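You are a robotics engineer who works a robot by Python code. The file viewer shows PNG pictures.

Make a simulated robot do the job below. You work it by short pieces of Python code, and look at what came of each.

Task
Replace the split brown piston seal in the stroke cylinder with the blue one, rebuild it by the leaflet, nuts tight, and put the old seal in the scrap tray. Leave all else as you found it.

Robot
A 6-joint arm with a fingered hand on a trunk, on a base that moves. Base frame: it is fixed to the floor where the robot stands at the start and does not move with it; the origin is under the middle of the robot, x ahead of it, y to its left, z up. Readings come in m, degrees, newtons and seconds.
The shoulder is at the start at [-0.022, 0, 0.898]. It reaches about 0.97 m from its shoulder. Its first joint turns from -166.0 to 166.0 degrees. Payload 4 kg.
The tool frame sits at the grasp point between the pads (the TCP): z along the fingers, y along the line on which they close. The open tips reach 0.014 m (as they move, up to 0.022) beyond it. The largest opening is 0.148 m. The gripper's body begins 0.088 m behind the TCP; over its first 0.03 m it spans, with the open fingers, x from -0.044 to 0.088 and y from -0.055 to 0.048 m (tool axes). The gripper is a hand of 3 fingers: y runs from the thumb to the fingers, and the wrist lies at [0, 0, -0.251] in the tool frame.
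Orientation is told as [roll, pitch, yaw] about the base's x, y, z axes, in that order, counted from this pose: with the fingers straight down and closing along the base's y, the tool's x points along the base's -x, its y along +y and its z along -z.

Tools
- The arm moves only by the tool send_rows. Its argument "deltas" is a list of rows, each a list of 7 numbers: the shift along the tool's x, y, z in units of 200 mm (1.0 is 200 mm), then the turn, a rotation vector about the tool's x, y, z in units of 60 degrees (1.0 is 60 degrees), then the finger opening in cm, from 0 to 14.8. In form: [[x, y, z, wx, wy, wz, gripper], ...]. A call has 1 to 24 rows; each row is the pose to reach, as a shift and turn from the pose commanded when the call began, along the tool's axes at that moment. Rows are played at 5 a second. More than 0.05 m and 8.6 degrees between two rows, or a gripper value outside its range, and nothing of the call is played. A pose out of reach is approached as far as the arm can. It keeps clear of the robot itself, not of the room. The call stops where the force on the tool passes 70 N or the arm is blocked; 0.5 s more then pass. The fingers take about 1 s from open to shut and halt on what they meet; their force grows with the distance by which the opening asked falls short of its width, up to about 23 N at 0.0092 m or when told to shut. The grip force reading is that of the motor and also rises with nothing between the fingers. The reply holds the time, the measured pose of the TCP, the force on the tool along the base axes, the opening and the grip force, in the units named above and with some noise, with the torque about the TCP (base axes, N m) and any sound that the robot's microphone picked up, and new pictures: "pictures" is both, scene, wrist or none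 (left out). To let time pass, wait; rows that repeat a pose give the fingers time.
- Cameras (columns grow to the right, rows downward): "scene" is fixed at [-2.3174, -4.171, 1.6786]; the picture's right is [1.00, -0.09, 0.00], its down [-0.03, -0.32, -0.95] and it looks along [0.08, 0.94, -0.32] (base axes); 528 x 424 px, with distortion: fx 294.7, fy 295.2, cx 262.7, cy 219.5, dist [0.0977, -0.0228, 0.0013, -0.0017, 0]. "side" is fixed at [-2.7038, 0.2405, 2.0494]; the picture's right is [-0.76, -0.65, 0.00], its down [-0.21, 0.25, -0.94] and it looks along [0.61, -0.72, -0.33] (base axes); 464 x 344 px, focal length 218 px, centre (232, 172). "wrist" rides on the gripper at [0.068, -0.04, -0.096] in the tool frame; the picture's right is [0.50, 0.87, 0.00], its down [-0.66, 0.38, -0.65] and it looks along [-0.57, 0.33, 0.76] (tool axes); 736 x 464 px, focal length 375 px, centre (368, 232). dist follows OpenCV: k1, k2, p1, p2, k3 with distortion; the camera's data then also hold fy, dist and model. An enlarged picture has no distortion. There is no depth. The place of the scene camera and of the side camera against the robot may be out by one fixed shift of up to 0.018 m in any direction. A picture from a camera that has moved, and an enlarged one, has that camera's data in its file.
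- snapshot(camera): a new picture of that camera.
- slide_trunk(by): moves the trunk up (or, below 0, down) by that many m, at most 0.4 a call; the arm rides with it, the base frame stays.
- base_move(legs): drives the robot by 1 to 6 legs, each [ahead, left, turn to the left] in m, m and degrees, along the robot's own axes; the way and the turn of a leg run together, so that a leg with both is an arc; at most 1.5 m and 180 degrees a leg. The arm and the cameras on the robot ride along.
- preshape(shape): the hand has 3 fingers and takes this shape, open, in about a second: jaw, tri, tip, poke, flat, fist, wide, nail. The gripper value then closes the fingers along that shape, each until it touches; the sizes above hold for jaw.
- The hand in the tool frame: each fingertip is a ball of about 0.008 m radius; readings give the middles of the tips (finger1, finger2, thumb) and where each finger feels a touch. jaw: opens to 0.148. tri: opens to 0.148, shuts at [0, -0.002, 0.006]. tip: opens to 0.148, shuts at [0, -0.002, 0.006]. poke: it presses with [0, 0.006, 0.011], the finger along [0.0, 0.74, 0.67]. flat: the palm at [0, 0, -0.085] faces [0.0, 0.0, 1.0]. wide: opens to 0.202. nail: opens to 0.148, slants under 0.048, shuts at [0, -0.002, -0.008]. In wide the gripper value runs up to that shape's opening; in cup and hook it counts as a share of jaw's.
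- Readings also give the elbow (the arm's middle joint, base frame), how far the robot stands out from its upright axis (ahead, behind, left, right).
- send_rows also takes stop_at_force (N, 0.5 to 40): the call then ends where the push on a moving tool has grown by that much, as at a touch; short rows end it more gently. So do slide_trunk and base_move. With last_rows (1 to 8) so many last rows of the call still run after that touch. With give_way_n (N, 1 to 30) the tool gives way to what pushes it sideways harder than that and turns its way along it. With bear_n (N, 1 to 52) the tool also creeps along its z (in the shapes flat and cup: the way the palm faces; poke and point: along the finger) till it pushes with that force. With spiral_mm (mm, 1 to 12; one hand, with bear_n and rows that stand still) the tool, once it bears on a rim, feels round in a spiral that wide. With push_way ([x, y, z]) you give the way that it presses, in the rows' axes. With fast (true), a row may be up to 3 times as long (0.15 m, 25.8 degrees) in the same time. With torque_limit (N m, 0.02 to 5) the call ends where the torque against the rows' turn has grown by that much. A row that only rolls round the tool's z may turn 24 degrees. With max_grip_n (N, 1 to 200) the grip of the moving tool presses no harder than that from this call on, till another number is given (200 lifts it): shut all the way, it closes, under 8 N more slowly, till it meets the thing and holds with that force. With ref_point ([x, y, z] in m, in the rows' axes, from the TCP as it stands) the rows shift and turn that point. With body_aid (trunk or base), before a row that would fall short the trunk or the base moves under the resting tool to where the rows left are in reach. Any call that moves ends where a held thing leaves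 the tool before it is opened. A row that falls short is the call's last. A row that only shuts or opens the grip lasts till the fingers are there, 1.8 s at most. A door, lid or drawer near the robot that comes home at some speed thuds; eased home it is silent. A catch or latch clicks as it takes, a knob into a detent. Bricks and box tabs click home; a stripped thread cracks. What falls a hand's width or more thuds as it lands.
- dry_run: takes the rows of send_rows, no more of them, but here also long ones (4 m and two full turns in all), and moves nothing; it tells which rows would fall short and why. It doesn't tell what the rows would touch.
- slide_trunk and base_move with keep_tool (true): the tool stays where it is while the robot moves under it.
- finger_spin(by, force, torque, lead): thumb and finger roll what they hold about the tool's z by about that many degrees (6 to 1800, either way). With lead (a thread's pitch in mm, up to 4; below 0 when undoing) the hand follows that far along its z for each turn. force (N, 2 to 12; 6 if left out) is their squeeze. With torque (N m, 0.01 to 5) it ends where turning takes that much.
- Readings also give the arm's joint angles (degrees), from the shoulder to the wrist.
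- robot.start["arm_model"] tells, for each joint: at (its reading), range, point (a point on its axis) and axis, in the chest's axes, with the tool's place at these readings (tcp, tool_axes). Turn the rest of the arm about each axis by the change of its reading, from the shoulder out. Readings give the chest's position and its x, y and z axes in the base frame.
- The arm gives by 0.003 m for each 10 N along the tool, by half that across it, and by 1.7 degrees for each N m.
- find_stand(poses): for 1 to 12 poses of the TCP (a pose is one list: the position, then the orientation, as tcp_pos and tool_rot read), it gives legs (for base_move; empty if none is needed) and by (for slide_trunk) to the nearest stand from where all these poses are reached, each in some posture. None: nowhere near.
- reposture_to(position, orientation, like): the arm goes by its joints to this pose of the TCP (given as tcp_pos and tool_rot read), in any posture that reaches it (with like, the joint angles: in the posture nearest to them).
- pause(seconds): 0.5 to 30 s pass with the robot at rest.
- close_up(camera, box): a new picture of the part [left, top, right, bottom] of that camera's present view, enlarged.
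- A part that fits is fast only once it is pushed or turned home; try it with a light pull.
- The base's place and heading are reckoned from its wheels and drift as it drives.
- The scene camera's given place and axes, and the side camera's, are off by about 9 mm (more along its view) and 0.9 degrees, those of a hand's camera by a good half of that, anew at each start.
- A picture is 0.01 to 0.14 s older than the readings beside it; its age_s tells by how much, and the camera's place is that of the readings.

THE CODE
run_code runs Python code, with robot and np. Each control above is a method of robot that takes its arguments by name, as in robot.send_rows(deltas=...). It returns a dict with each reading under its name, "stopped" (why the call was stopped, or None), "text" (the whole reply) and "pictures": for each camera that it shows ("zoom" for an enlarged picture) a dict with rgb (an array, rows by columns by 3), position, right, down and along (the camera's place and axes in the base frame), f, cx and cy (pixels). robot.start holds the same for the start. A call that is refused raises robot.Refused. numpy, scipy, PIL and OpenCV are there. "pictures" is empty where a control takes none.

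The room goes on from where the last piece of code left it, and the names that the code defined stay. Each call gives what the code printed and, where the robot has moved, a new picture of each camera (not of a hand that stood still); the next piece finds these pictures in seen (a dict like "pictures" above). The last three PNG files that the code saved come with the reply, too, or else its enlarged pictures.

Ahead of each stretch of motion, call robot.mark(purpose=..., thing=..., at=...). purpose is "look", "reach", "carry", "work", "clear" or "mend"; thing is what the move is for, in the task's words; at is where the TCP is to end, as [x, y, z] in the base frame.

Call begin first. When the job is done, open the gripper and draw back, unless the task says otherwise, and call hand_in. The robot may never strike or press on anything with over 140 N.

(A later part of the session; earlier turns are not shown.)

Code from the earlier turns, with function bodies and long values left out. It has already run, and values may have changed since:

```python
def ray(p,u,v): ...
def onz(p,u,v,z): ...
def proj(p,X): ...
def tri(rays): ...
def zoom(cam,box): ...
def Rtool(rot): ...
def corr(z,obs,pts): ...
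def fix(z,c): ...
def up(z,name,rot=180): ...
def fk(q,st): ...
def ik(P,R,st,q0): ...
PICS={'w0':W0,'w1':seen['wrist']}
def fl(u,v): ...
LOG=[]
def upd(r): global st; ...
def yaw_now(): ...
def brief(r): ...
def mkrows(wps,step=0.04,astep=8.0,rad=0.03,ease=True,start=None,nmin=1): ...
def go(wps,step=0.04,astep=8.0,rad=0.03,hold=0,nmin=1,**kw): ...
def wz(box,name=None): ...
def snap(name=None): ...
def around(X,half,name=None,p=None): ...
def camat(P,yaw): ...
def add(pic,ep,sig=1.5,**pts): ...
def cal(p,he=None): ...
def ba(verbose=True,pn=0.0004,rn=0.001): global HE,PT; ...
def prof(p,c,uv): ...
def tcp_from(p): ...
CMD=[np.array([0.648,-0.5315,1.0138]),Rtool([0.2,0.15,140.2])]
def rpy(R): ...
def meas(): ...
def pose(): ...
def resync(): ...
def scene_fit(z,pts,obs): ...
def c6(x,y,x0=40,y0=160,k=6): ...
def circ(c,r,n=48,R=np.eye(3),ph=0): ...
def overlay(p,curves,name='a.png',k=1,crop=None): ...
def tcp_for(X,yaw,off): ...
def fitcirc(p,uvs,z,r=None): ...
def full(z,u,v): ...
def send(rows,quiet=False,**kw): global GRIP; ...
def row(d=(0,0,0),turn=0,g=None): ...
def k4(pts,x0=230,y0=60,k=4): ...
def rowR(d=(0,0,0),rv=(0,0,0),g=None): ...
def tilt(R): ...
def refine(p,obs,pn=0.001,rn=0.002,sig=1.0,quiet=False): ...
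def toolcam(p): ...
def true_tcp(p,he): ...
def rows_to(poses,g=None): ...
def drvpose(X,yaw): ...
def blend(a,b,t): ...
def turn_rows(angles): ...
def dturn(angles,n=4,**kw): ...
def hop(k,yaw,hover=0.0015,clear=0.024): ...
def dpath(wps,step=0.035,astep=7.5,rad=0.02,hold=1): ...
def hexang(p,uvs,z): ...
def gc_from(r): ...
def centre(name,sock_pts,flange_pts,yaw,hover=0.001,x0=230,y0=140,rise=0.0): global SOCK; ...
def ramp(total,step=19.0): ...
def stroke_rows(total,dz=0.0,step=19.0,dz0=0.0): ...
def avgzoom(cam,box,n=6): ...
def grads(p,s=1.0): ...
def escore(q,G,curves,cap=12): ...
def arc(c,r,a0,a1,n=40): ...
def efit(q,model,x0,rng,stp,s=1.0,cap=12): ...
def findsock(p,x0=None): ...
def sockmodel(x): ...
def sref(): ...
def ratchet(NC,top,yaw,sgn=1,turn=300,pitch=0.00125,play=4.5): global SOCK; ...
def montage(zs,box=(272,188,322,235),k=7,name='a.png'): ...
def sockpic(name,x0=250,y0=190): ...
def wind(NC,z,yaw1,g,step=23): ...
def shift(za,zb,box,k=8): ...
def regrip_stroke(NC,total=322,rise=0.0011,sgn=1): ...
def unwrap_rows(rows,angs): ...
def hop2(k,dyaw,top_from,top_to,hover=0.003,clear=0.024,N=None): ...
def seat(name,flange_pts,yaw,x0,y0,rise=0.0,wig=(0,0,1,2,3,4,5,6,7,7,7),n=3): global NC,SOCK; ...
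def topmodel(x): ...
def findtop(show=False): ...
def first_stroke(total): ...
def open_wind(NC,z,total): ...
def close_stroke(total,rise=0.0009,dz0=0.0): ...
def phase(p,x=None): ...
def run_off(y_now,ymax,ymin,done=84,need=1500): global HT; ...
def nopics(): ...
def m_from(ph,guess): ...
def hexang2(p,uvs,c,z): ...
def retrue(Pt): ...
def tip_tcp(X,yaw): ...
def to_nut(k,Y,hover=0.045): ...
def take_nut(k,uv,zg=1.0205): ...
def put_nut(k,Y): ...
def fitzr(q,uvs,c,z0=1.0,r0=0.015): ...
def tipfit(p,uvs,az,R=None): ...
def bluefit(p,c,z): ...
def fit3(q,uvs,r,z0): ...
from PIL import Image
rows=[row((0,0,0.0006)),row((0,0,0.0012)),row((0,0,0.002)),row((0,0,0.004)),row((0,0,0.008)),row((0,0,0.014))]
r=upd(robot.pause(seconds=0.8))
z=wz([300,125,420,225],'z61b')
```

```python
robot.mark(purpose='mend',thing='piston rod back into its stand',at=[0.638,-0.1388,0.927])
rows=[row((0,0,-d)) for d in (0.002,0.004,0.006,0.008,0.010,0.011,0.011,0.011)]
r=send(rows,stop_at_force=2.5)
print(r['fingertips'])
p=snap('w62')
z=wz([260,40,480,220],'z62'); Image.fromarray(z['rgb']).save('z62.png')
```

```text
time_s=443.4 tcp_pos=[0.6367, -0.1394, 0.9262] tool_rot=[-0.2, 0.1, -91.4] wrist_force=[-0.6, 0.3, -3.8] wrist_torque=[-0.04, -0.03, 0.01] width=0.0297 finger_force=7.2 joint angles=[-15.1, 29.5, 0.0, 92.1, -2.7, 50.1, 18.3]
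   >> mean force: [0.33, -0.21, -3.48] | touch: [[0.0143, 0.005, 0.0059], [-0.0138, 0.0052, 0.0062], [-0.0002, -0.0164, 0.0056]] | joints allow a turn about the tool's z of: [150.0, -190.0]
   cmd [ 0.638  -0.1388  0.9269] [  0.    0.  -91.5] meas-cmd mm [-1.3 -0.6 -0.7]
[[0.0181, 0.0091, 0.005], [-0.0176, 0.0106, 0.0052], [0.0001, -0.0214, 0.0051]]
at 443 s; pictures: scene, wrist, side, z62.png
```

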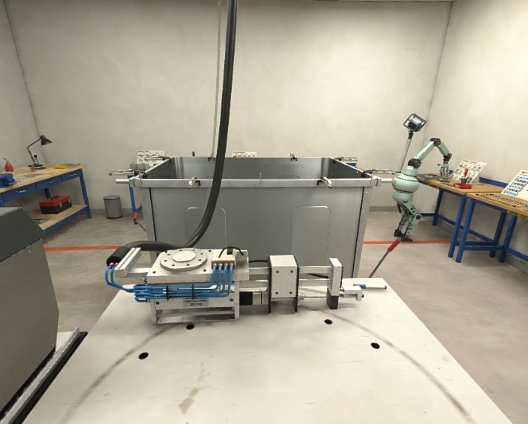

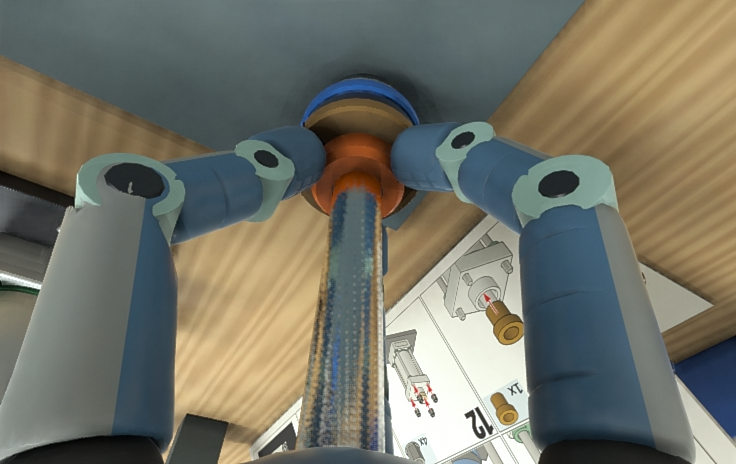

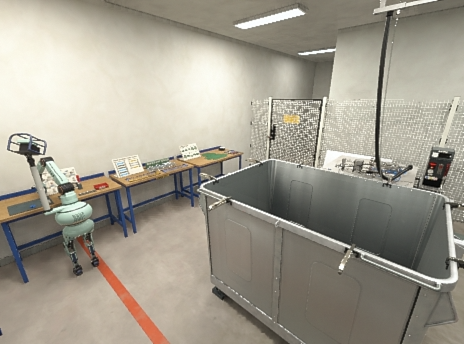

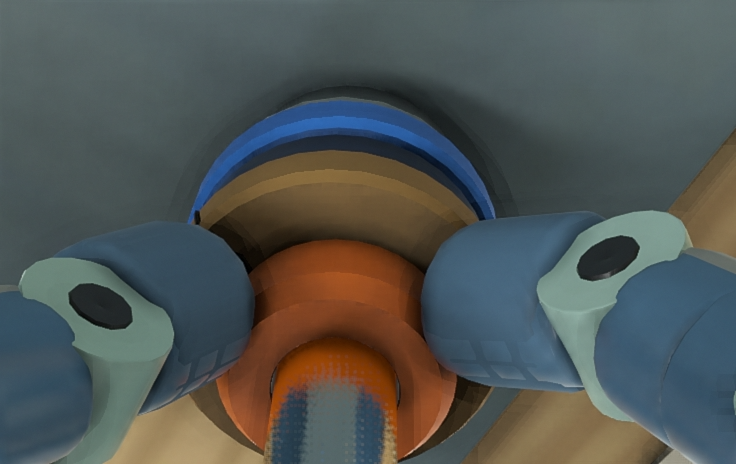

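```python
robot.mark(purpose='work',thing='pull the orange bumper off the rod',at=[0.638,-0.1388,0.927])
rows=[row((0,0,0),g=1.5)]*4
r=send(rows,max_grip_n=18)
print(r['fingertips'])
p=snap('w63'); Image.fromarray(p['rgb']).save('w63.png')
z=wz([260,40,480,220],'z63'); Image.fromarray(z['rgb']).save('z63.png')
```

```text
time_s=444.4 tcp_pos=[0.6366, -0.1395, 0.9264] tool_rot=[-0.2, 0.1, -91.4] wrist_force=[-0.4, -0.2, -2.6] wrist_torque=[-0.05, -0.01, -0.01] width=0.0303 finger_force=18.2 joint angles=[-15.1, 29.5, 0.0, 92.1, -2.8, 50.2, 18.3]
   >> mean force: [0.11, -0.41, -3.25] | touch: [[0.0143, 0.0047, 0.0058], [-0.0127, 0.0047, 0.0064], [-0.0003, -0.0176, 0.0067]] | joints allow a turn about the tool's z of: [150.0, -190.0]
   cmd [ 0.638  -0.1388  0.9269] [  0.    0.  -91.5] meas-cmd mm [-1.4 -0.7 -0.5]
[[0.0161, 0.0092, 0.0052], [-0.0167, 0.0091, 0.0037], [0.0001, -0.0214, 0.0051]]
at 444 s; pictures: scene, wrist, side, w63.png, z63.png
```

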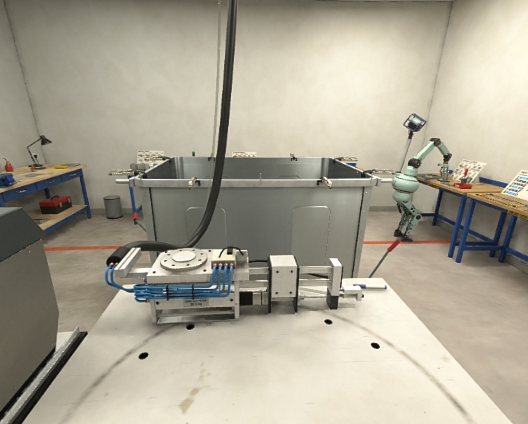

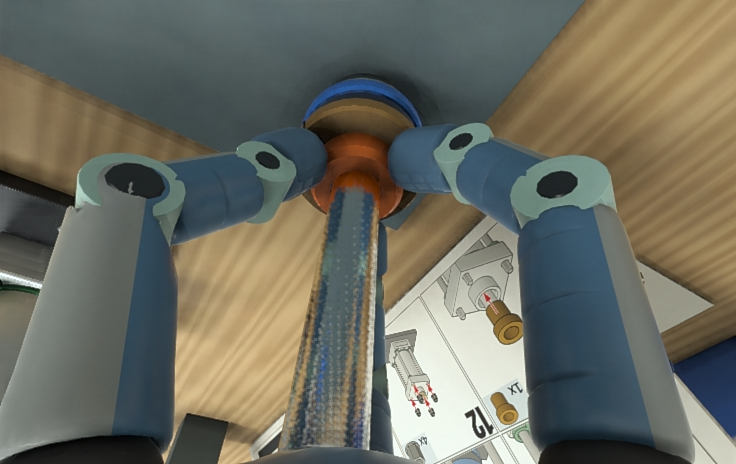

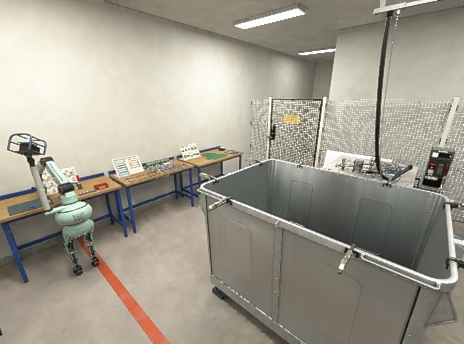

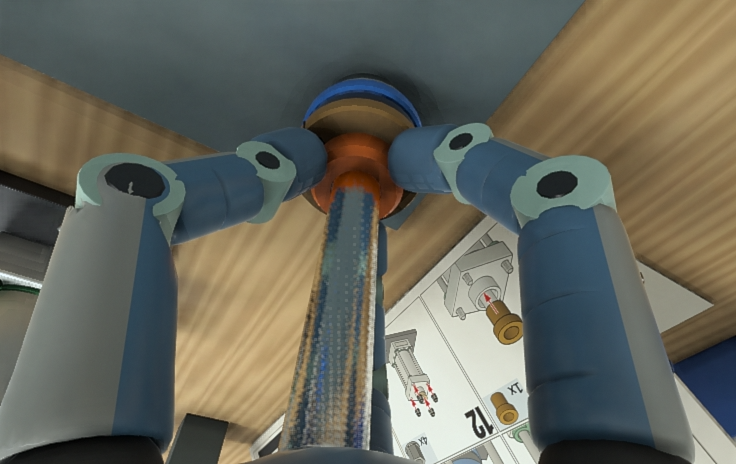

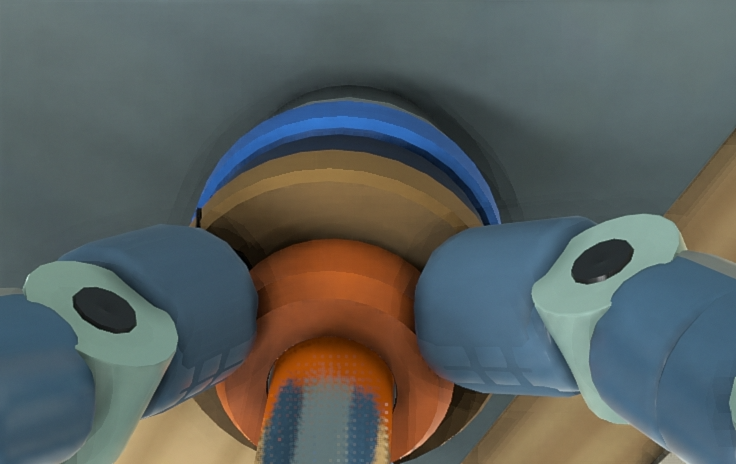

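```python
print([(k,PICS[k]['rgb'].shape[:2] if 'rgb' in PICS[k] else None) for k in PICS])
import os; print(sorted(os.listdir('.')))
```

```text
[('w0', (464, 736)), ('w1', (464, 736)), ('w2', (464, 736)), ('z5', (464, 736)), ('z6', (464, 736)), ('w3', (464, 736)), ('c3', (464, 736)), ('d3', (464, 736)), ('e3', (464, 736)), ('w4', (464, 736)), ('c4', (464, 736)), ('d4', (464, 736)), ('e4', (464, 736)), ('f4', (464, 736)), ('g4', (464, 736)), ('w5', (464, 736)), ('w6', (464, 736)), ('d6', (464, 736)), ('w7', (464, 736)), ('c7', (464, 736)), ('e7', (464, 736)), ('s7', (425, 528)), ('t7', (344, 464)), ('w8', (464, 736)), ('c8', (464, 736)), ('e8', (464, 736)), ('c9', (464, 736)), ('e9', (464, 736)), ('f9', (464, 736)), ('c10', (464, 736)), ('c11', (464, 736)), ('c12', (464, 736)), ('c13', (464, 736)), ('e13', (464, 736)), ('s13', (425, 528)), ('h13', (464, 736)), ('c14', (464, 736)), ('c15', (464, 736)), ('c16', (464, 736)), ('e16', (464, 736)), ('c17', (464, 736)), ('c18', (464, 736)), ('c19', (464, 736)), ('e19', (464, 736)), ('w20', (464, 736)), ('c20', (464, 736)), ('e20', (464, 736)), ('c21', (464, 736)), ('c22', (464, 736)), ('w23', (464, 736)), ('c23', (464, 736)), ('s23', (425, 528)), ('e23', (464, 736)), ('w24', (464, 736)), ('d24', (464, 736)), ('c25', (464, 736)), ('c26', (464, 736)), ('c27', (464, 736)), ('s27', (425, 528)), ('c28', (464, 736)), ('c29', (464, 736)), ('c30', (464, 736)), ('e30', (464, 736)), ('c31', (464, 736)), ('c32', (464, 736)), ('c33', (464, 736)), ('e33', (464, 736)), ('c34', (464, 736)), ('c35', (464, 736)), ('e35', (464, 736)), ('c36', (464, 736)), ('c37', (464, 736)), ('c38', (464, 736)), ('w39', (464, 736)), ('c39', (464, 736)), ('s39', (425, 528)), ('e39', (464, 736)), ('c40', (464, 736)), ('c41', (464, 736)), ('c42', (464, 736)), ('c43',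 (464, 736)), ('n_nFL', (464, 736)), ('put_nFL', (464, 736)), ('n_nBR', (464, 736)), ('put_nBR', (464, 736)), ('n_nBL', (464, 736)), ('put_nBL', (464, 736)), ('w44', (464, 736)), ('c44', (464, 736)), ('bush_grip', (464, 736)), ('c45', (464, 736)), ('s45', (425, 528)), ('w46', (464, 736)), ('w47', (464, 736)), ('w48', (464, 736)), ('s48', (425, 528)), ('cap_held', (464, 736)), ('cap_down', (464, 736)), ('cap_free', (464, 736)), ('w50', (464, 736)), ('c50', (464, 736)), ('d50', (464, 736)), ('w51', (464, 736)), ('c52', (464, 736)), ('rod_out', (464, 736)), ('c53', (464, 736)), ('s53', (425, 528)), ('t53', (344, 464)), ('d53', (464, 736)), ('c54', (464, 736)), ('c55', (464, 736)), ('now56', (464, 736)), ('z56', (464, 736)), ('w57', (464, 736)), ('z57', (464, 736)), ('w58', (464, 736)), ('z58', (464, 736)), ('w59', (464, 736)), ('z59', (464, 736)), ('w60', (464, 736)), ('z60', (464, 736)), ('w61', (464, 736)), ('z61', (464, 736)), ('z61b', (464, 736)), ('w62', (464, 736)), ('z62', (464, 736)), ('w63', (464, 736)), ('z63', (464, 736))]
['.link', '.mark', '.new', '.shown', 'a.png', 'b.png', 'c.png', 'now.json', 'now56.png', 'pics', 'printed.txt', 'w57.png', 'w63.png', 'z56.png', 'z57.png', 'z58.png', 'z59.png', 'z60.png', 'z61.png', 'z61b.png', 'z62.png', 'z63.png']
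at 444 s; pictures: none, as the robot has not moved
```

```python
Image.fromarray(PICS['z5']['rgb']).save('a.png'); Image.fromarray(PICS['z6']['rgb']).save('b.png'); Image.fromarray(PICS['w2']['rgb']).save('c.png')
```

```text
at 444 s; pictures: a.png, b.png, c.png
```

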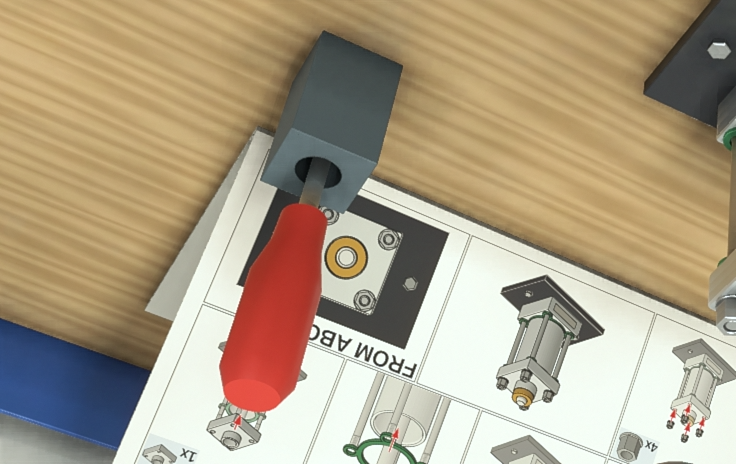

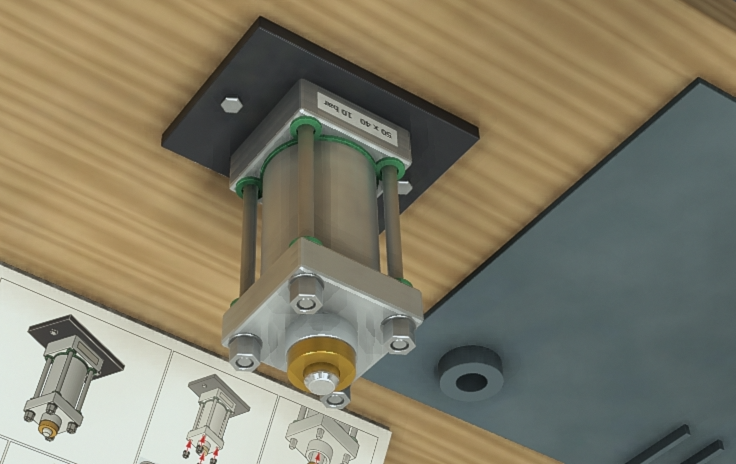

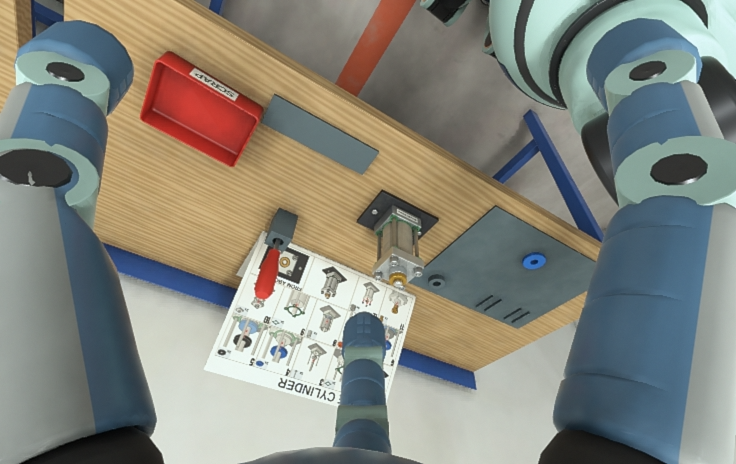

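```python
def sheet(keys,name,cols=3,scale=0.66):
    import cv2
    ims=[]
    for k in keys:
        im=cv2.resize(PICS[k]['rgb'],(int(736*scale),int(464*scale)),interpolation=cv2.INTER_AREA).copy()
        cv2.putText(im,k,(5,20),cv2.FONT_HERSHEY_SIMPLEX,0.7,(255,255,0),2); ims.append(im)
    while len(ims)%cols: ims.append(np.zeros_like(ims[0]))
    Image.fromarray(np.vstack([np.hstack(ims[i:i+cols]) for i in range(0,len(ims),cols)])).save(name)
sheet(['w0','w1','w3','c3','d3','e3','w4','c4','d4'],'a.png')
print(sorted(os.listdir('pics'))[:60])
sheet(['w50','c50','d50','w51','c52','rod_out','c53','d53','c54'],'b.png')
```

```text
['000_scene.json', '000_scene.png', '000_side.json', '000_side.png', '000_wrist.json', '000_wrist.png', '001_scene.json', '001_scene.png', '001_side.json', '001_side.png', '001_wrist.json', '001_wrist.png', '002_zoom.json', '002_zoom.png', '003_zoom.json', '003_zoom.png', '004_zoom.json', '004_zoom.png', '005_zoom.json', '005_zoom.png', '006_zoom.json', '006_zoom.png', '007_zoom.json', '007_zoom.png', '008_zoom.json', '008_zoom.png', '009_zoom.json', '009_zoom.png', '010_zoom.json', '010_zoom.png', '011_zoom.json', '011_zoom.png', '012_zoom.json', '012_zoom.png', '013_zoom.json', '013_zoom.png', '014_zoom.json', '014_zoom.png', '015_zoom.json', '015_zoom.png', '016_zoom.json', '016_zoom.png', '017_zoom.json', '017_zoom.png', '018_zoom.json', '018_zoom.png', '019_zoom.json', '019_zoom.png', '020_zoom.json', '020_zoom.png', '023_zoom.json', '023_zoom.png', '024_zoom.json', '024_zoom.png', '025_scene.json', '025_scene.png', '025_side.json', '025_side.png', '025_wrist.json', '025_wrist.png']
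at 444 s; pictures: a.png, b.png
```

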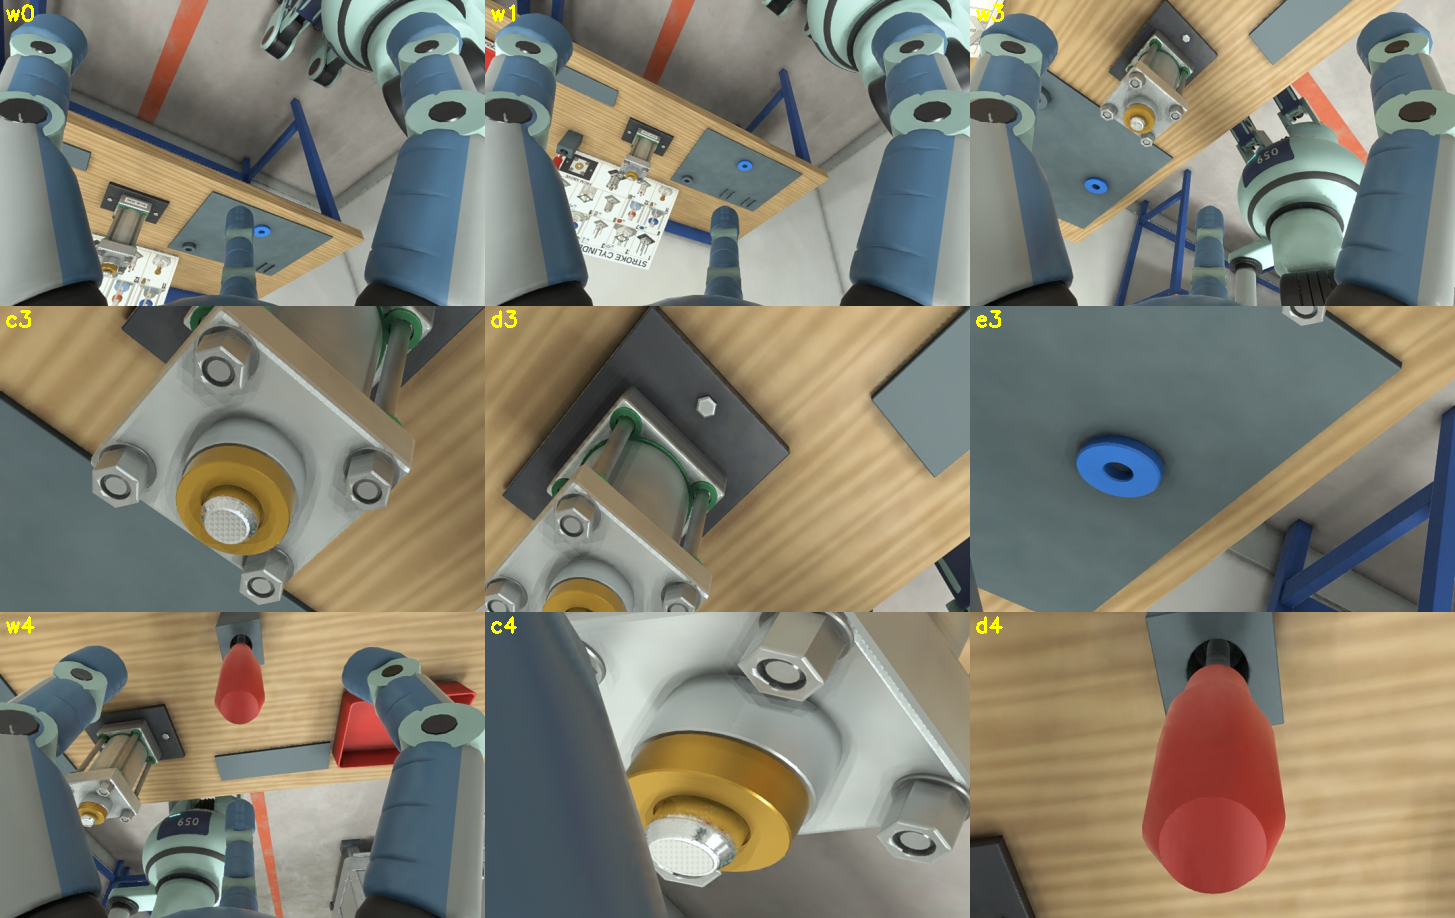

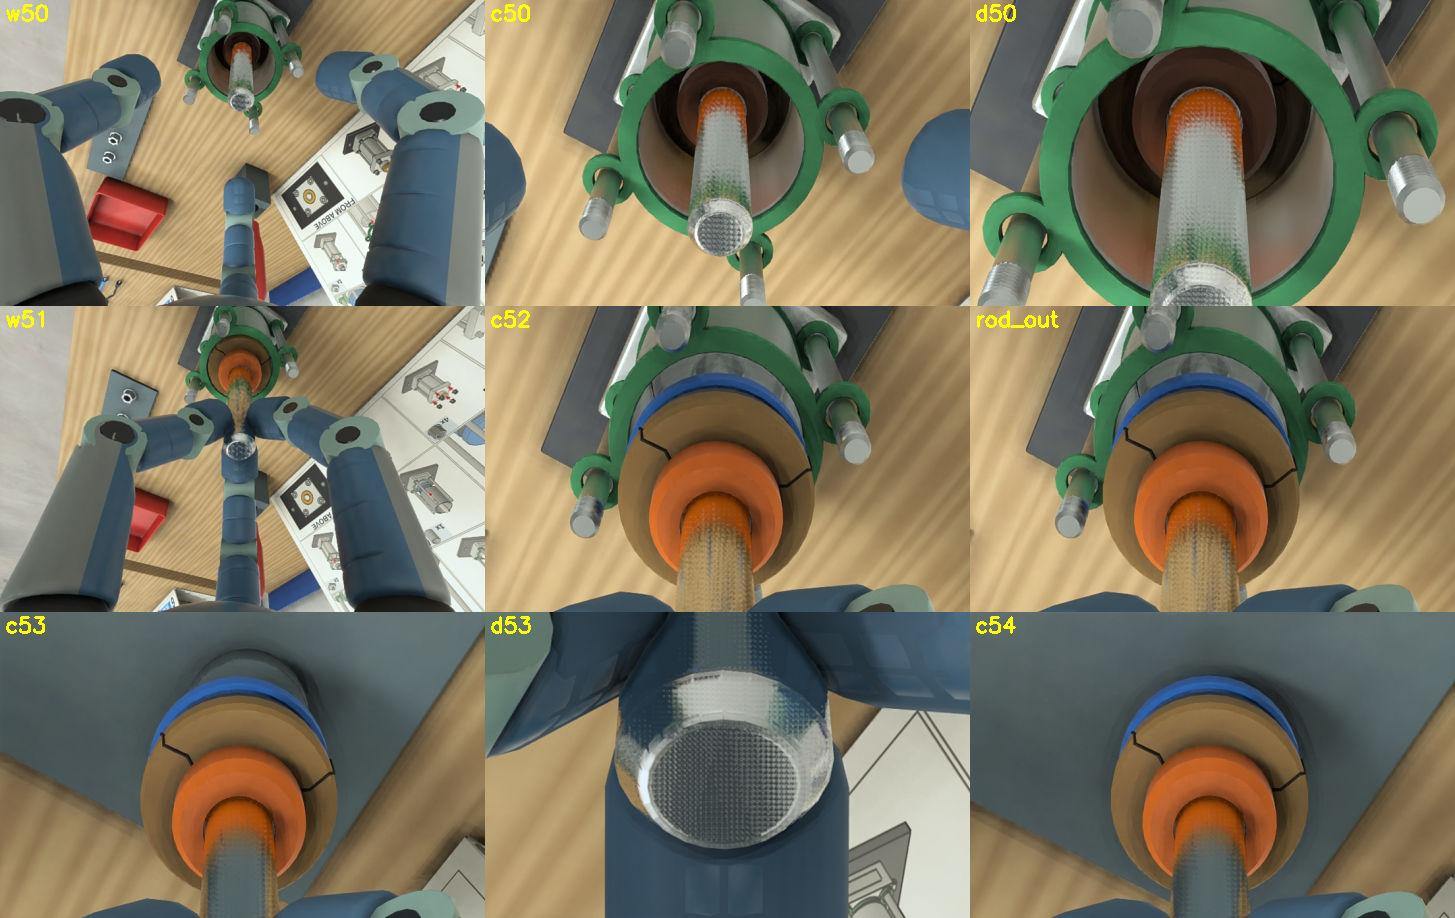

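```python
import cv2
fs=[f for f in sorted(os.listdir('pics')) if f.endswith('zoom.png')][:42]
ims=[]
for f in fs:
    im=cv2.resize(np.array(Image.open('pics/'+f).convert('RGB')),(240,152),interpolation=cv2.INTER_AREA).copy()
    cv2.putText(im,f[:3],(3,16),cv2.FONT_HERSHEY_SIMPLEX,0.55,(255,255,0),2); ims.append(im)
while len(ims)%6: ims.append(np.zeros_like(ims[0]))
Image.fromarray(np.vstack([np.hstack(ims[i:i+6]) for i in range(0,len(ims),6)])).save('a.png')
```

```text
at 444 s; pictures: a.png
```

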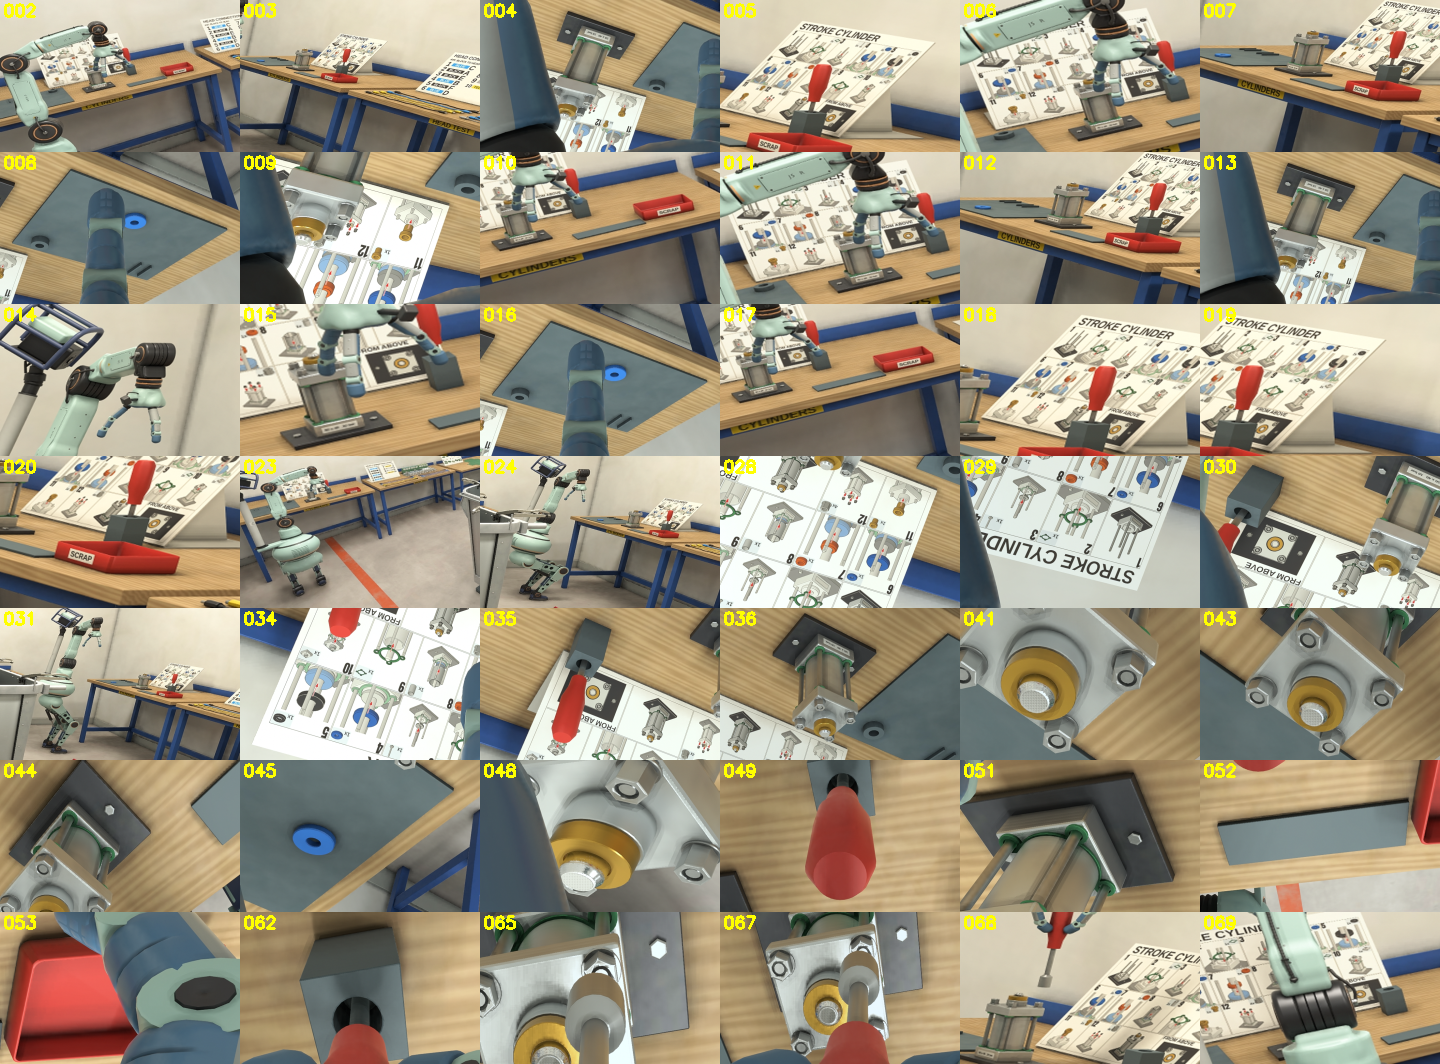

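```python
for n,o in (('028','a.png'),('034','b.png')):
    Image.open(f'pics/{n}_zoom.png').rotate(200,expand=True,resample=Image.BICUBIC).resize((1260,1030),Image.BICUBIC).save(o)
z=around(np.array([0.6361,-0.1401,0.876]),40,None,cal(snap()));
print(PICS['w63']['position'])
```

```text
[ 0.601  -0.0694  1.024 ]
at 444 s; pictures: a.png, b.png
```

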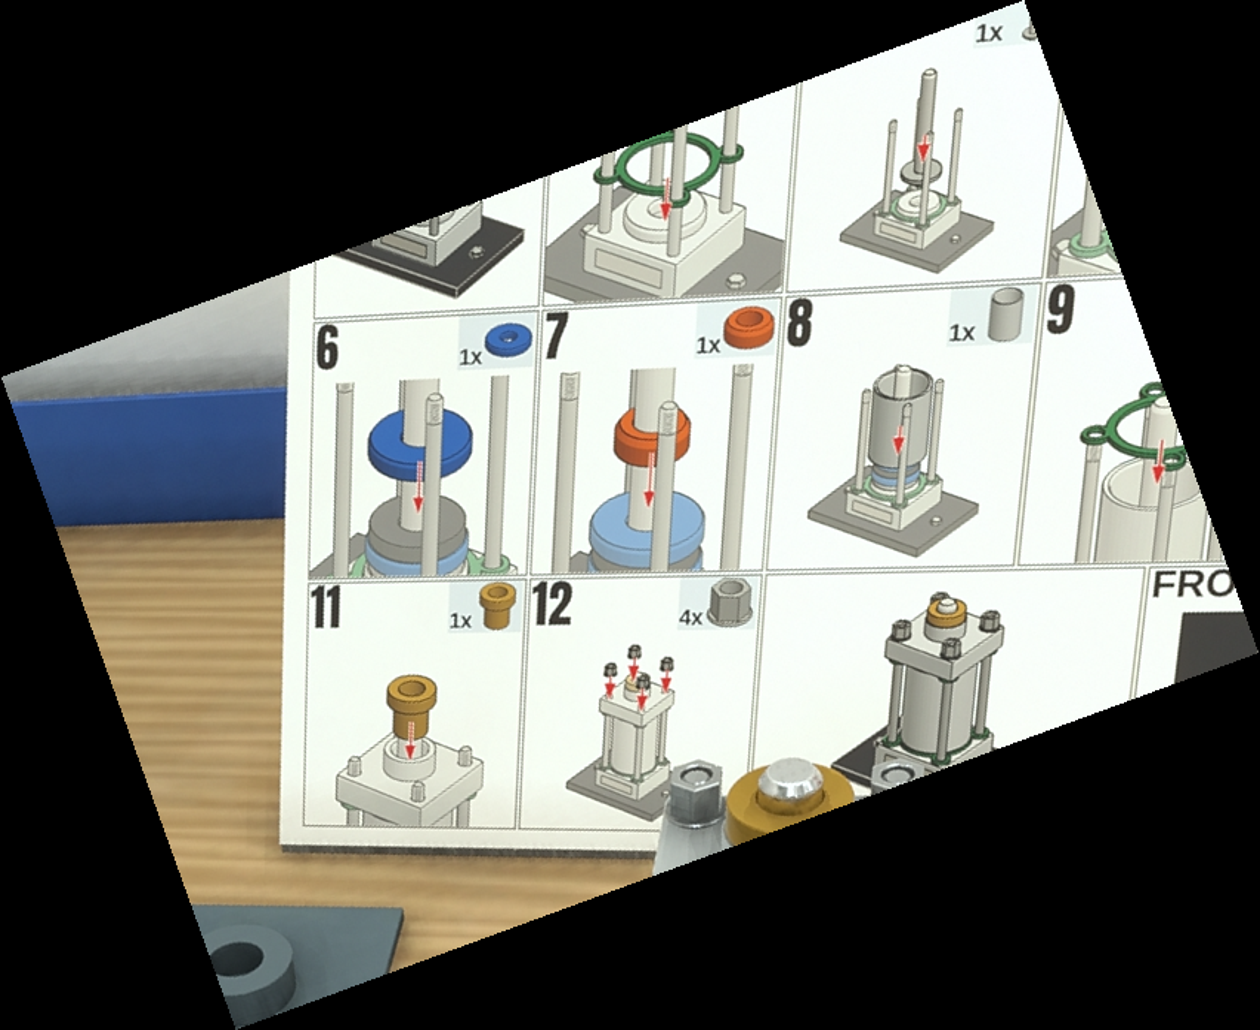

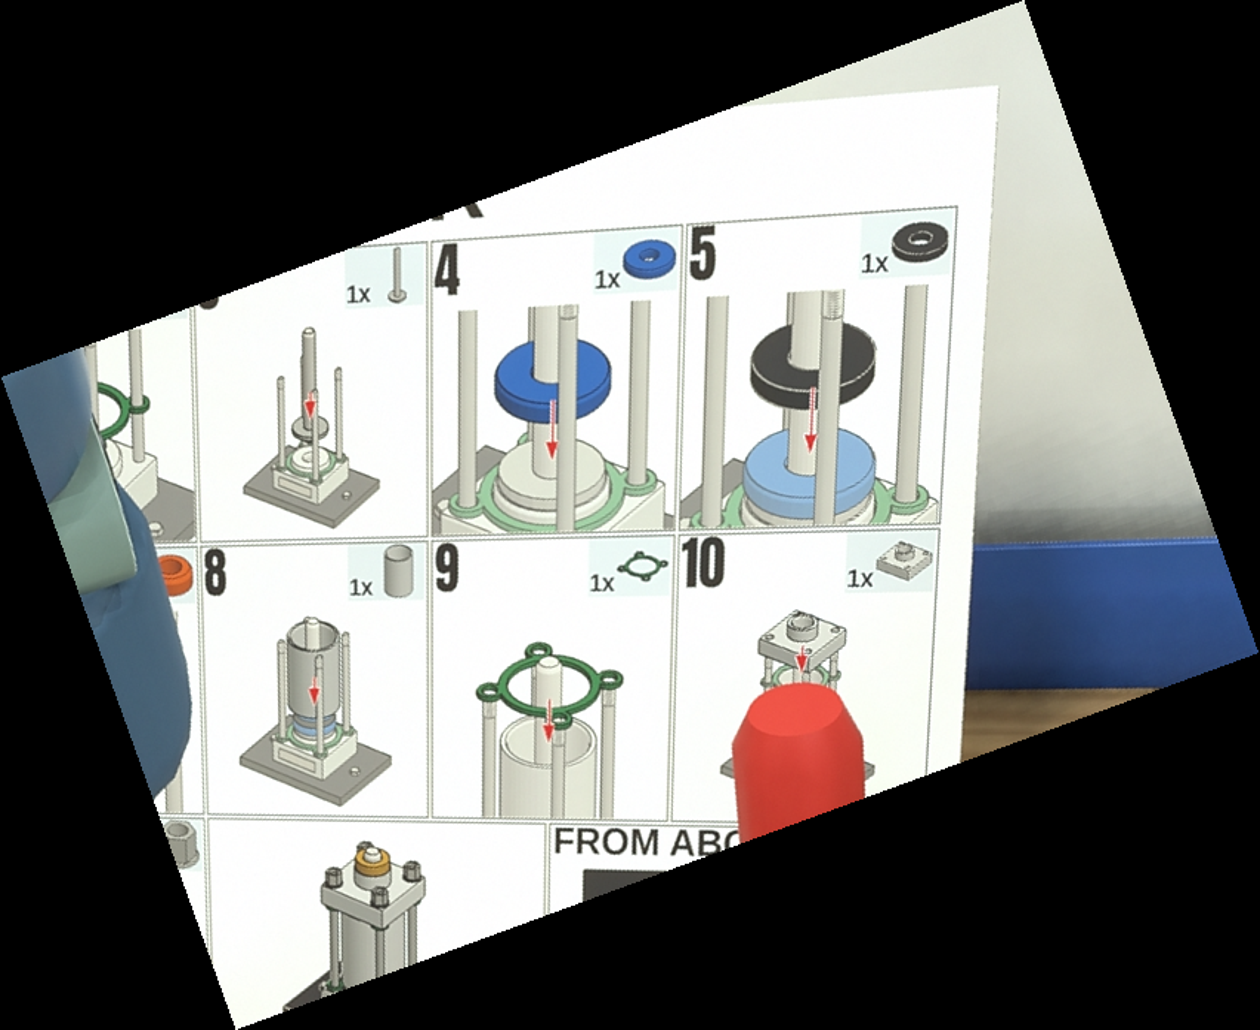

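```python
robot.mark(purpose='work',thing='pull the orange bumper off the rod',at=[0.644,-0.138,0.931])
rows=[row((0.002*i,0.0003*i,0)) for i in (1,2,3)]+[row((0.006,0.0009,0))]*3
r=send(rows,stop_at_force=8)
print(r['fingertips'])
p=snap('w64'); Image.fromarray(p['rgb']).save('a.png')
z=wz([260,40,480,220],'z64'); Image.fromarray(z['rgb']).save('b.png')
```

```text
time_s=445.8 tcp_pos=[0.6427, -0.1391, 0.9275] tool_rot=[-0.4, 0.1, -91.4] wrist_force=[-1.8, -1.0, -2.5] wrist_torque=[-0.03, 0.07, 0.0] width=0.0304 finger_force=17.8 joint angles=[-15.0, 30.2, 0.0, 90.7, -2.7, 51.0, 18.2]
   >> mean force: [-2.31, 0.1, -1.29] | touch: [[0.0149, 0.0051, 0.0063], [-0.0129, 0.0048, 0.0063], [-0.0003, -0.0158, 0.0054]] | joints allow a turn about the tool's z of: [150.0, -190.0]
   cmd [ 0.644  -0.1379  0.9269] [  0.    0.  -91.5] meas-cmd mm [-1.3 -1.2  0.6]
[[0.0161, 0.0092, 0.0052], [-0.0167, 0.0091, 0.0037], [0.0001, -0.0214, 0.0051]]
at 446 s; pictures: scene, wrist, side, a.png, b.png
```

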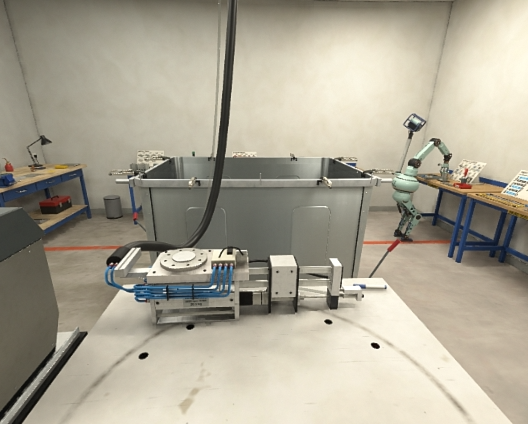

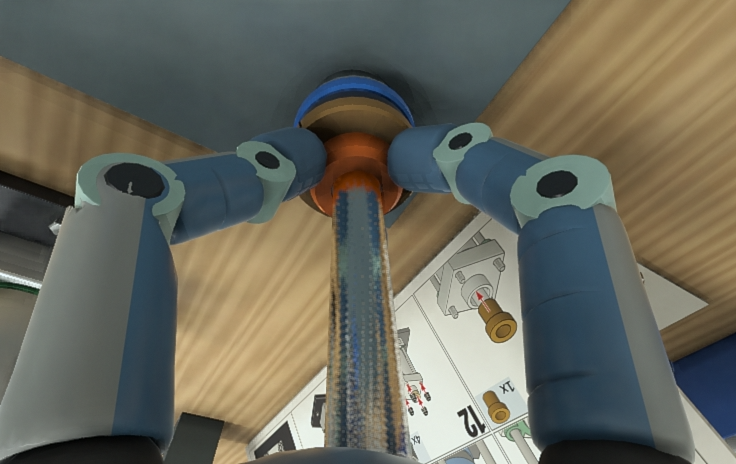

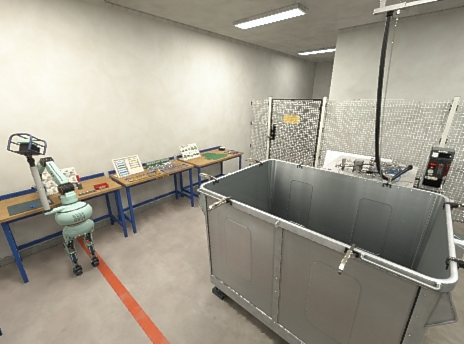

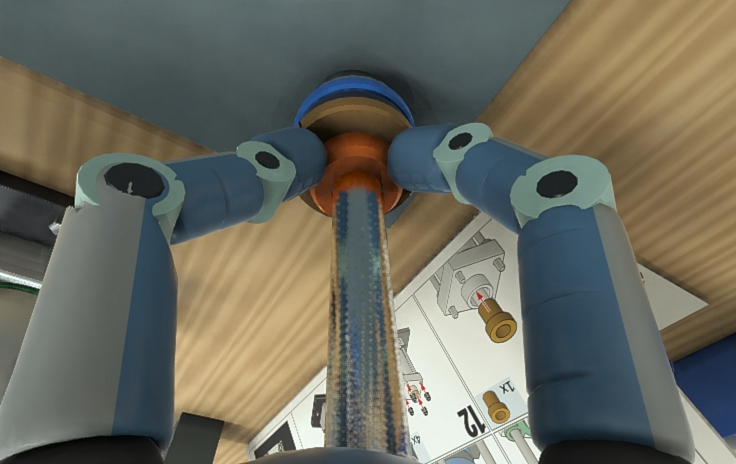

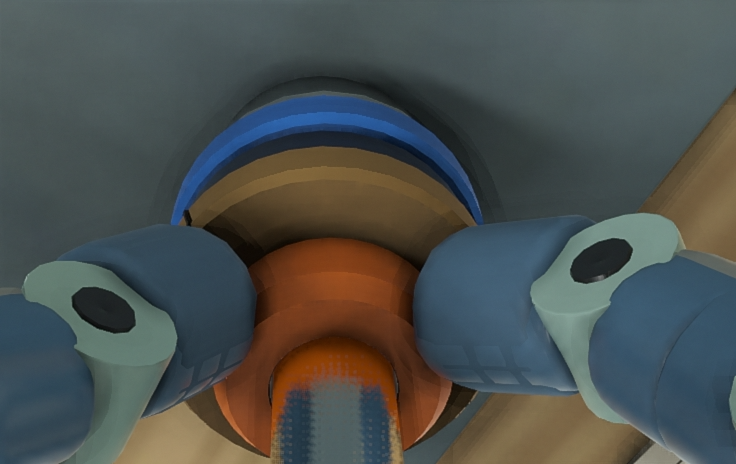

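```python
rows=[row((0.001,0,0.001)),row((0.002,0,0.002)),row((0.0025,0,0.0035)),row((0.0025,0,0.0045))]+[row((0.0025,0,0.0045))]*2
r=send(rows,stop_at_force=15,max_grip_n=23)
print(r['fingertips'])
p=snap('w65'); Image.fromarray(p['rgb']).save('a.png')
z=wz([260,40,480,220],'z65'); Image.fromarray(z['rgb']).save('b.png')
```

```text
time_s=447.2 tcp_pos=[0.6448, -0.1388, 0.9298] tool_rot=[-0.3, 0.1, -91.4] wrist_force=[-0.9, 0.3, -3.4] wrist_torque=[-0.01, 0.09, 0.0] width=0.0299 finger_force=23.1 joint angles=[-14.9, 30.2, 0.0, 89.9, -2.6, 51.6, 18.0]
   >> mean force: [-1.14, 0.12, -4.14] | touch: [[0.0134, 0.0058, 0.0076], [-0.012, 0.0057, 0.0068], [0.0003, -0.016, 0.005]] | joints allow a turn about the tool's z of: [150.0, -190.0]
   cmd [ 0.6465 -0.1379  0.9314] [  0.    0.  -91.5] meas-cmd mm [-1.7 -0.9 -1.6]
[[0.0162, 0.0077, 0.0053], [-0.0146, 0.0089, 0.0045], [-0.0003, -0.0217, 0.005]]
at 447 s; pictures: scene, wrist, side, a.png, b.png
```

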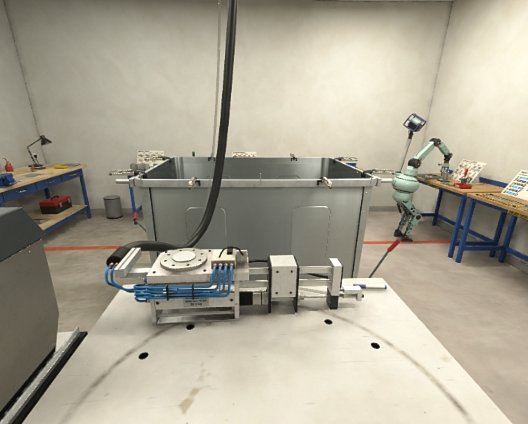

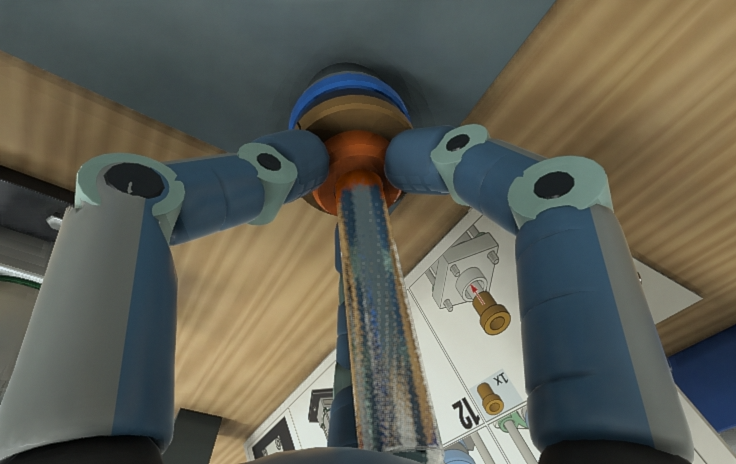

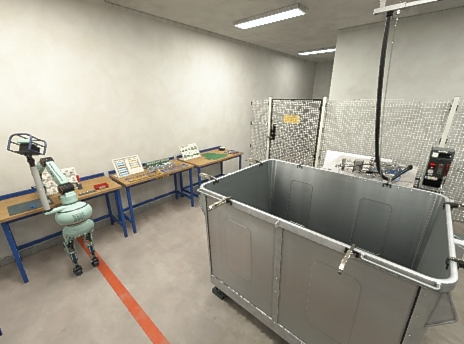

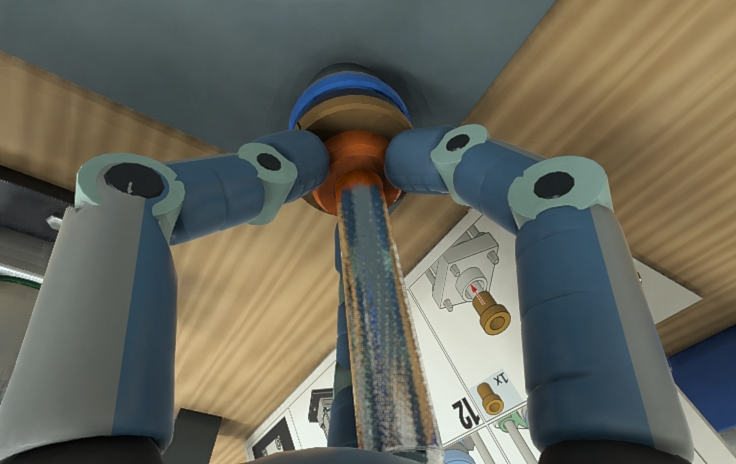

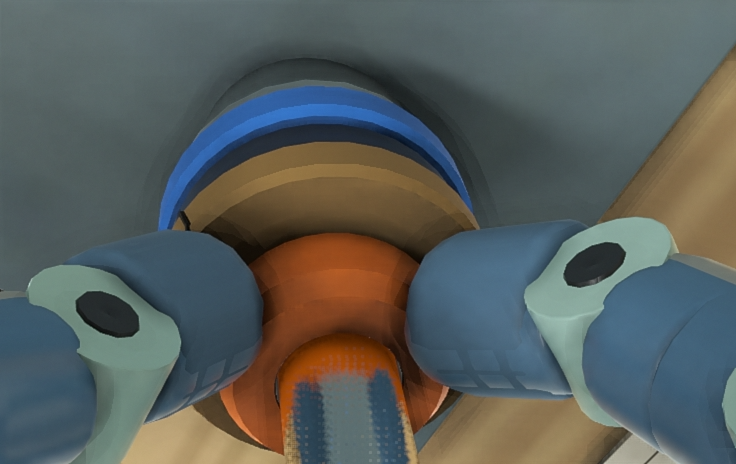

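```python
robot.mark(purpose='mend',thing='piston rod upright in its stand',at=[0.638,-0.1388,0.923])
P=CMD[0].copy()
T=np.array([0.6378,-0.1388,0.928])
rows=[row((T-P)*f) for f in (0.35,0.7,1.0)]+[row(T-P+np.array([0,0,-d])) for d in (0.002,0.004,0.0055,0.007,0.0085)]
r=send(rows,stop_at_force=12,max_grip_n=14)
print(r['fingertips'])
p=snap('w66'); Image.fromarray(p['rgb']).save('a.png')
```

```text
time_s=449.2 tcp_pos=[0.6387, -0.1405, 0.929] tool_rot=[-0.2, 0.1, -91.4] wrist_force=[0.3, 1.1, 2.3] wrist_torque=[0.02, 0.01, -0.02] width=0.0299 finger_force=4.7 joint angles=[-15.1, 29.3, 0.0, 92.1, -2.7, 50.3, 18.3]
   >> touch: [[0.0138, 0.0049, 0.0075], [-0.0134, 0.0053, 0.0077], [-0.0006, -0.0161, 0.0079]] | joints allow a turn about the tool's z of: [150.0, -190.0] | stopped in row 7: the force on the tool changed by as much as was asked; the commanded pose now lies on the row's line, as far along as the tool got
   STOPPED stopped in row 7: the force on the tool changed by as much as was asked; the commanded pose now lies on the row's line, as far along as the tool got
   cmd [ 0.6387 -0.1387  0.9284] [  0.    0.  -91.5] meas-cmd mm [-0.  -1.8  0.6]
[[0.0175, 0.009, 0.006], [-0.0176, 0.0089, 0.0053], [0.0003, -0.0209, 0.005]]
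at 449 s; pictures: scene, wrist, side, a.png
```

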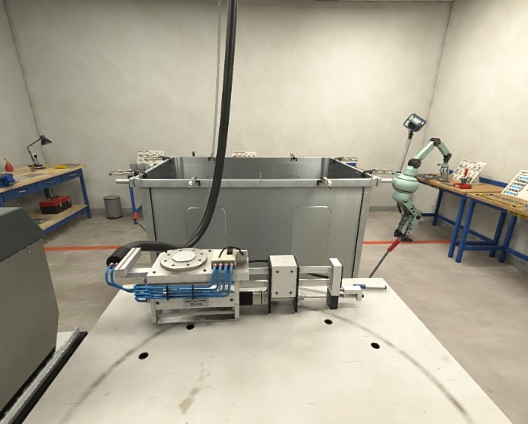

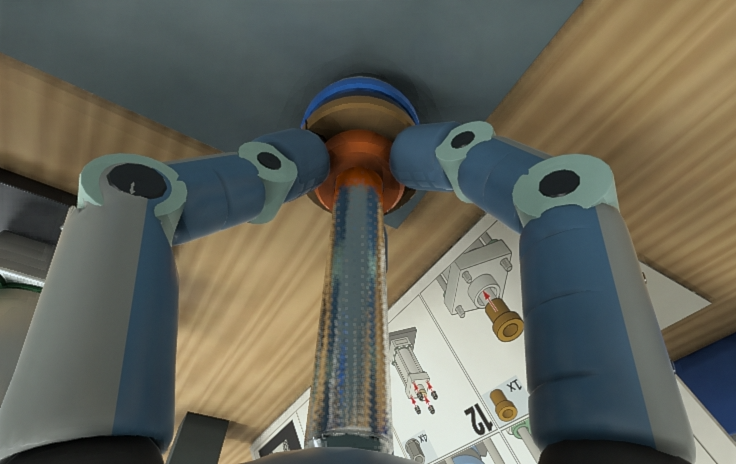

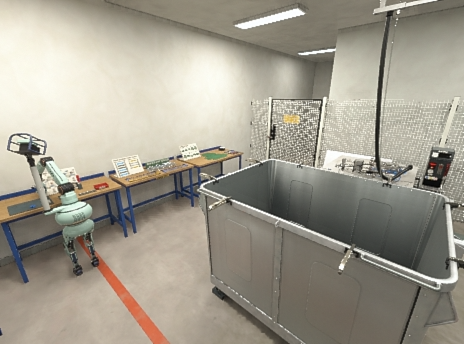

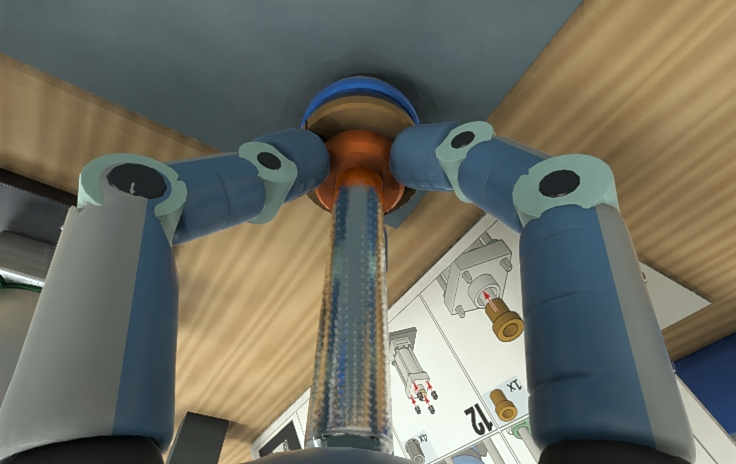

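```python
robot.mark(purpose='work',thing='pull the orange bumper off the rod',at=[0.638,-0.1388,0.932])
rows=[row((0,0,0.002)),row((0,0,0.004))]+[row((0,0,0.004))]*3
r=send(rows,max_grip_n=10)
print(r['fingertips'])
p=snap('w67'); 
z=wz([260,40,480,220],'z67'); Image.fromarray(z['rgb']).save('b.png')
```

```text
time_s=450.4 tcp_pos=[0.637, -0.1401, 0.9339] tool_rot=[-0.2, 0.1, -91.4] wrist_force=[0.3, -0.6, 1.2] wrist_torque=[0.02, -0.01, -0.03] width=0.0264 finger_force=4.9 joint angles=[-15.1, 28.9, 0.0, 91.9, -2.7, 50.9, 18.3]
   >> mean force: [0.28, 0.46, 1.38] | touch: [[0.0132, 0.0048, 0.011], [-0.0135, 0.0049, 0.0106], [-0.0005, -0.0134, 0.0104]] | joints allow a turn about the tool's z of: [150.0, -190.0]
   cmd [ 0.6387 -0.1387  0.9324] [  0.    0.  -91.5] meas-cmd mm [-1.7 -1.4  1.5]
[[0.0162, 0.0082, 0.0041], [-0.0146, 0.0083, 0.004], [0.0001, -0.0162, 0.0043]]
at 450 s; pictures: scene, wrist, side, b.png
```

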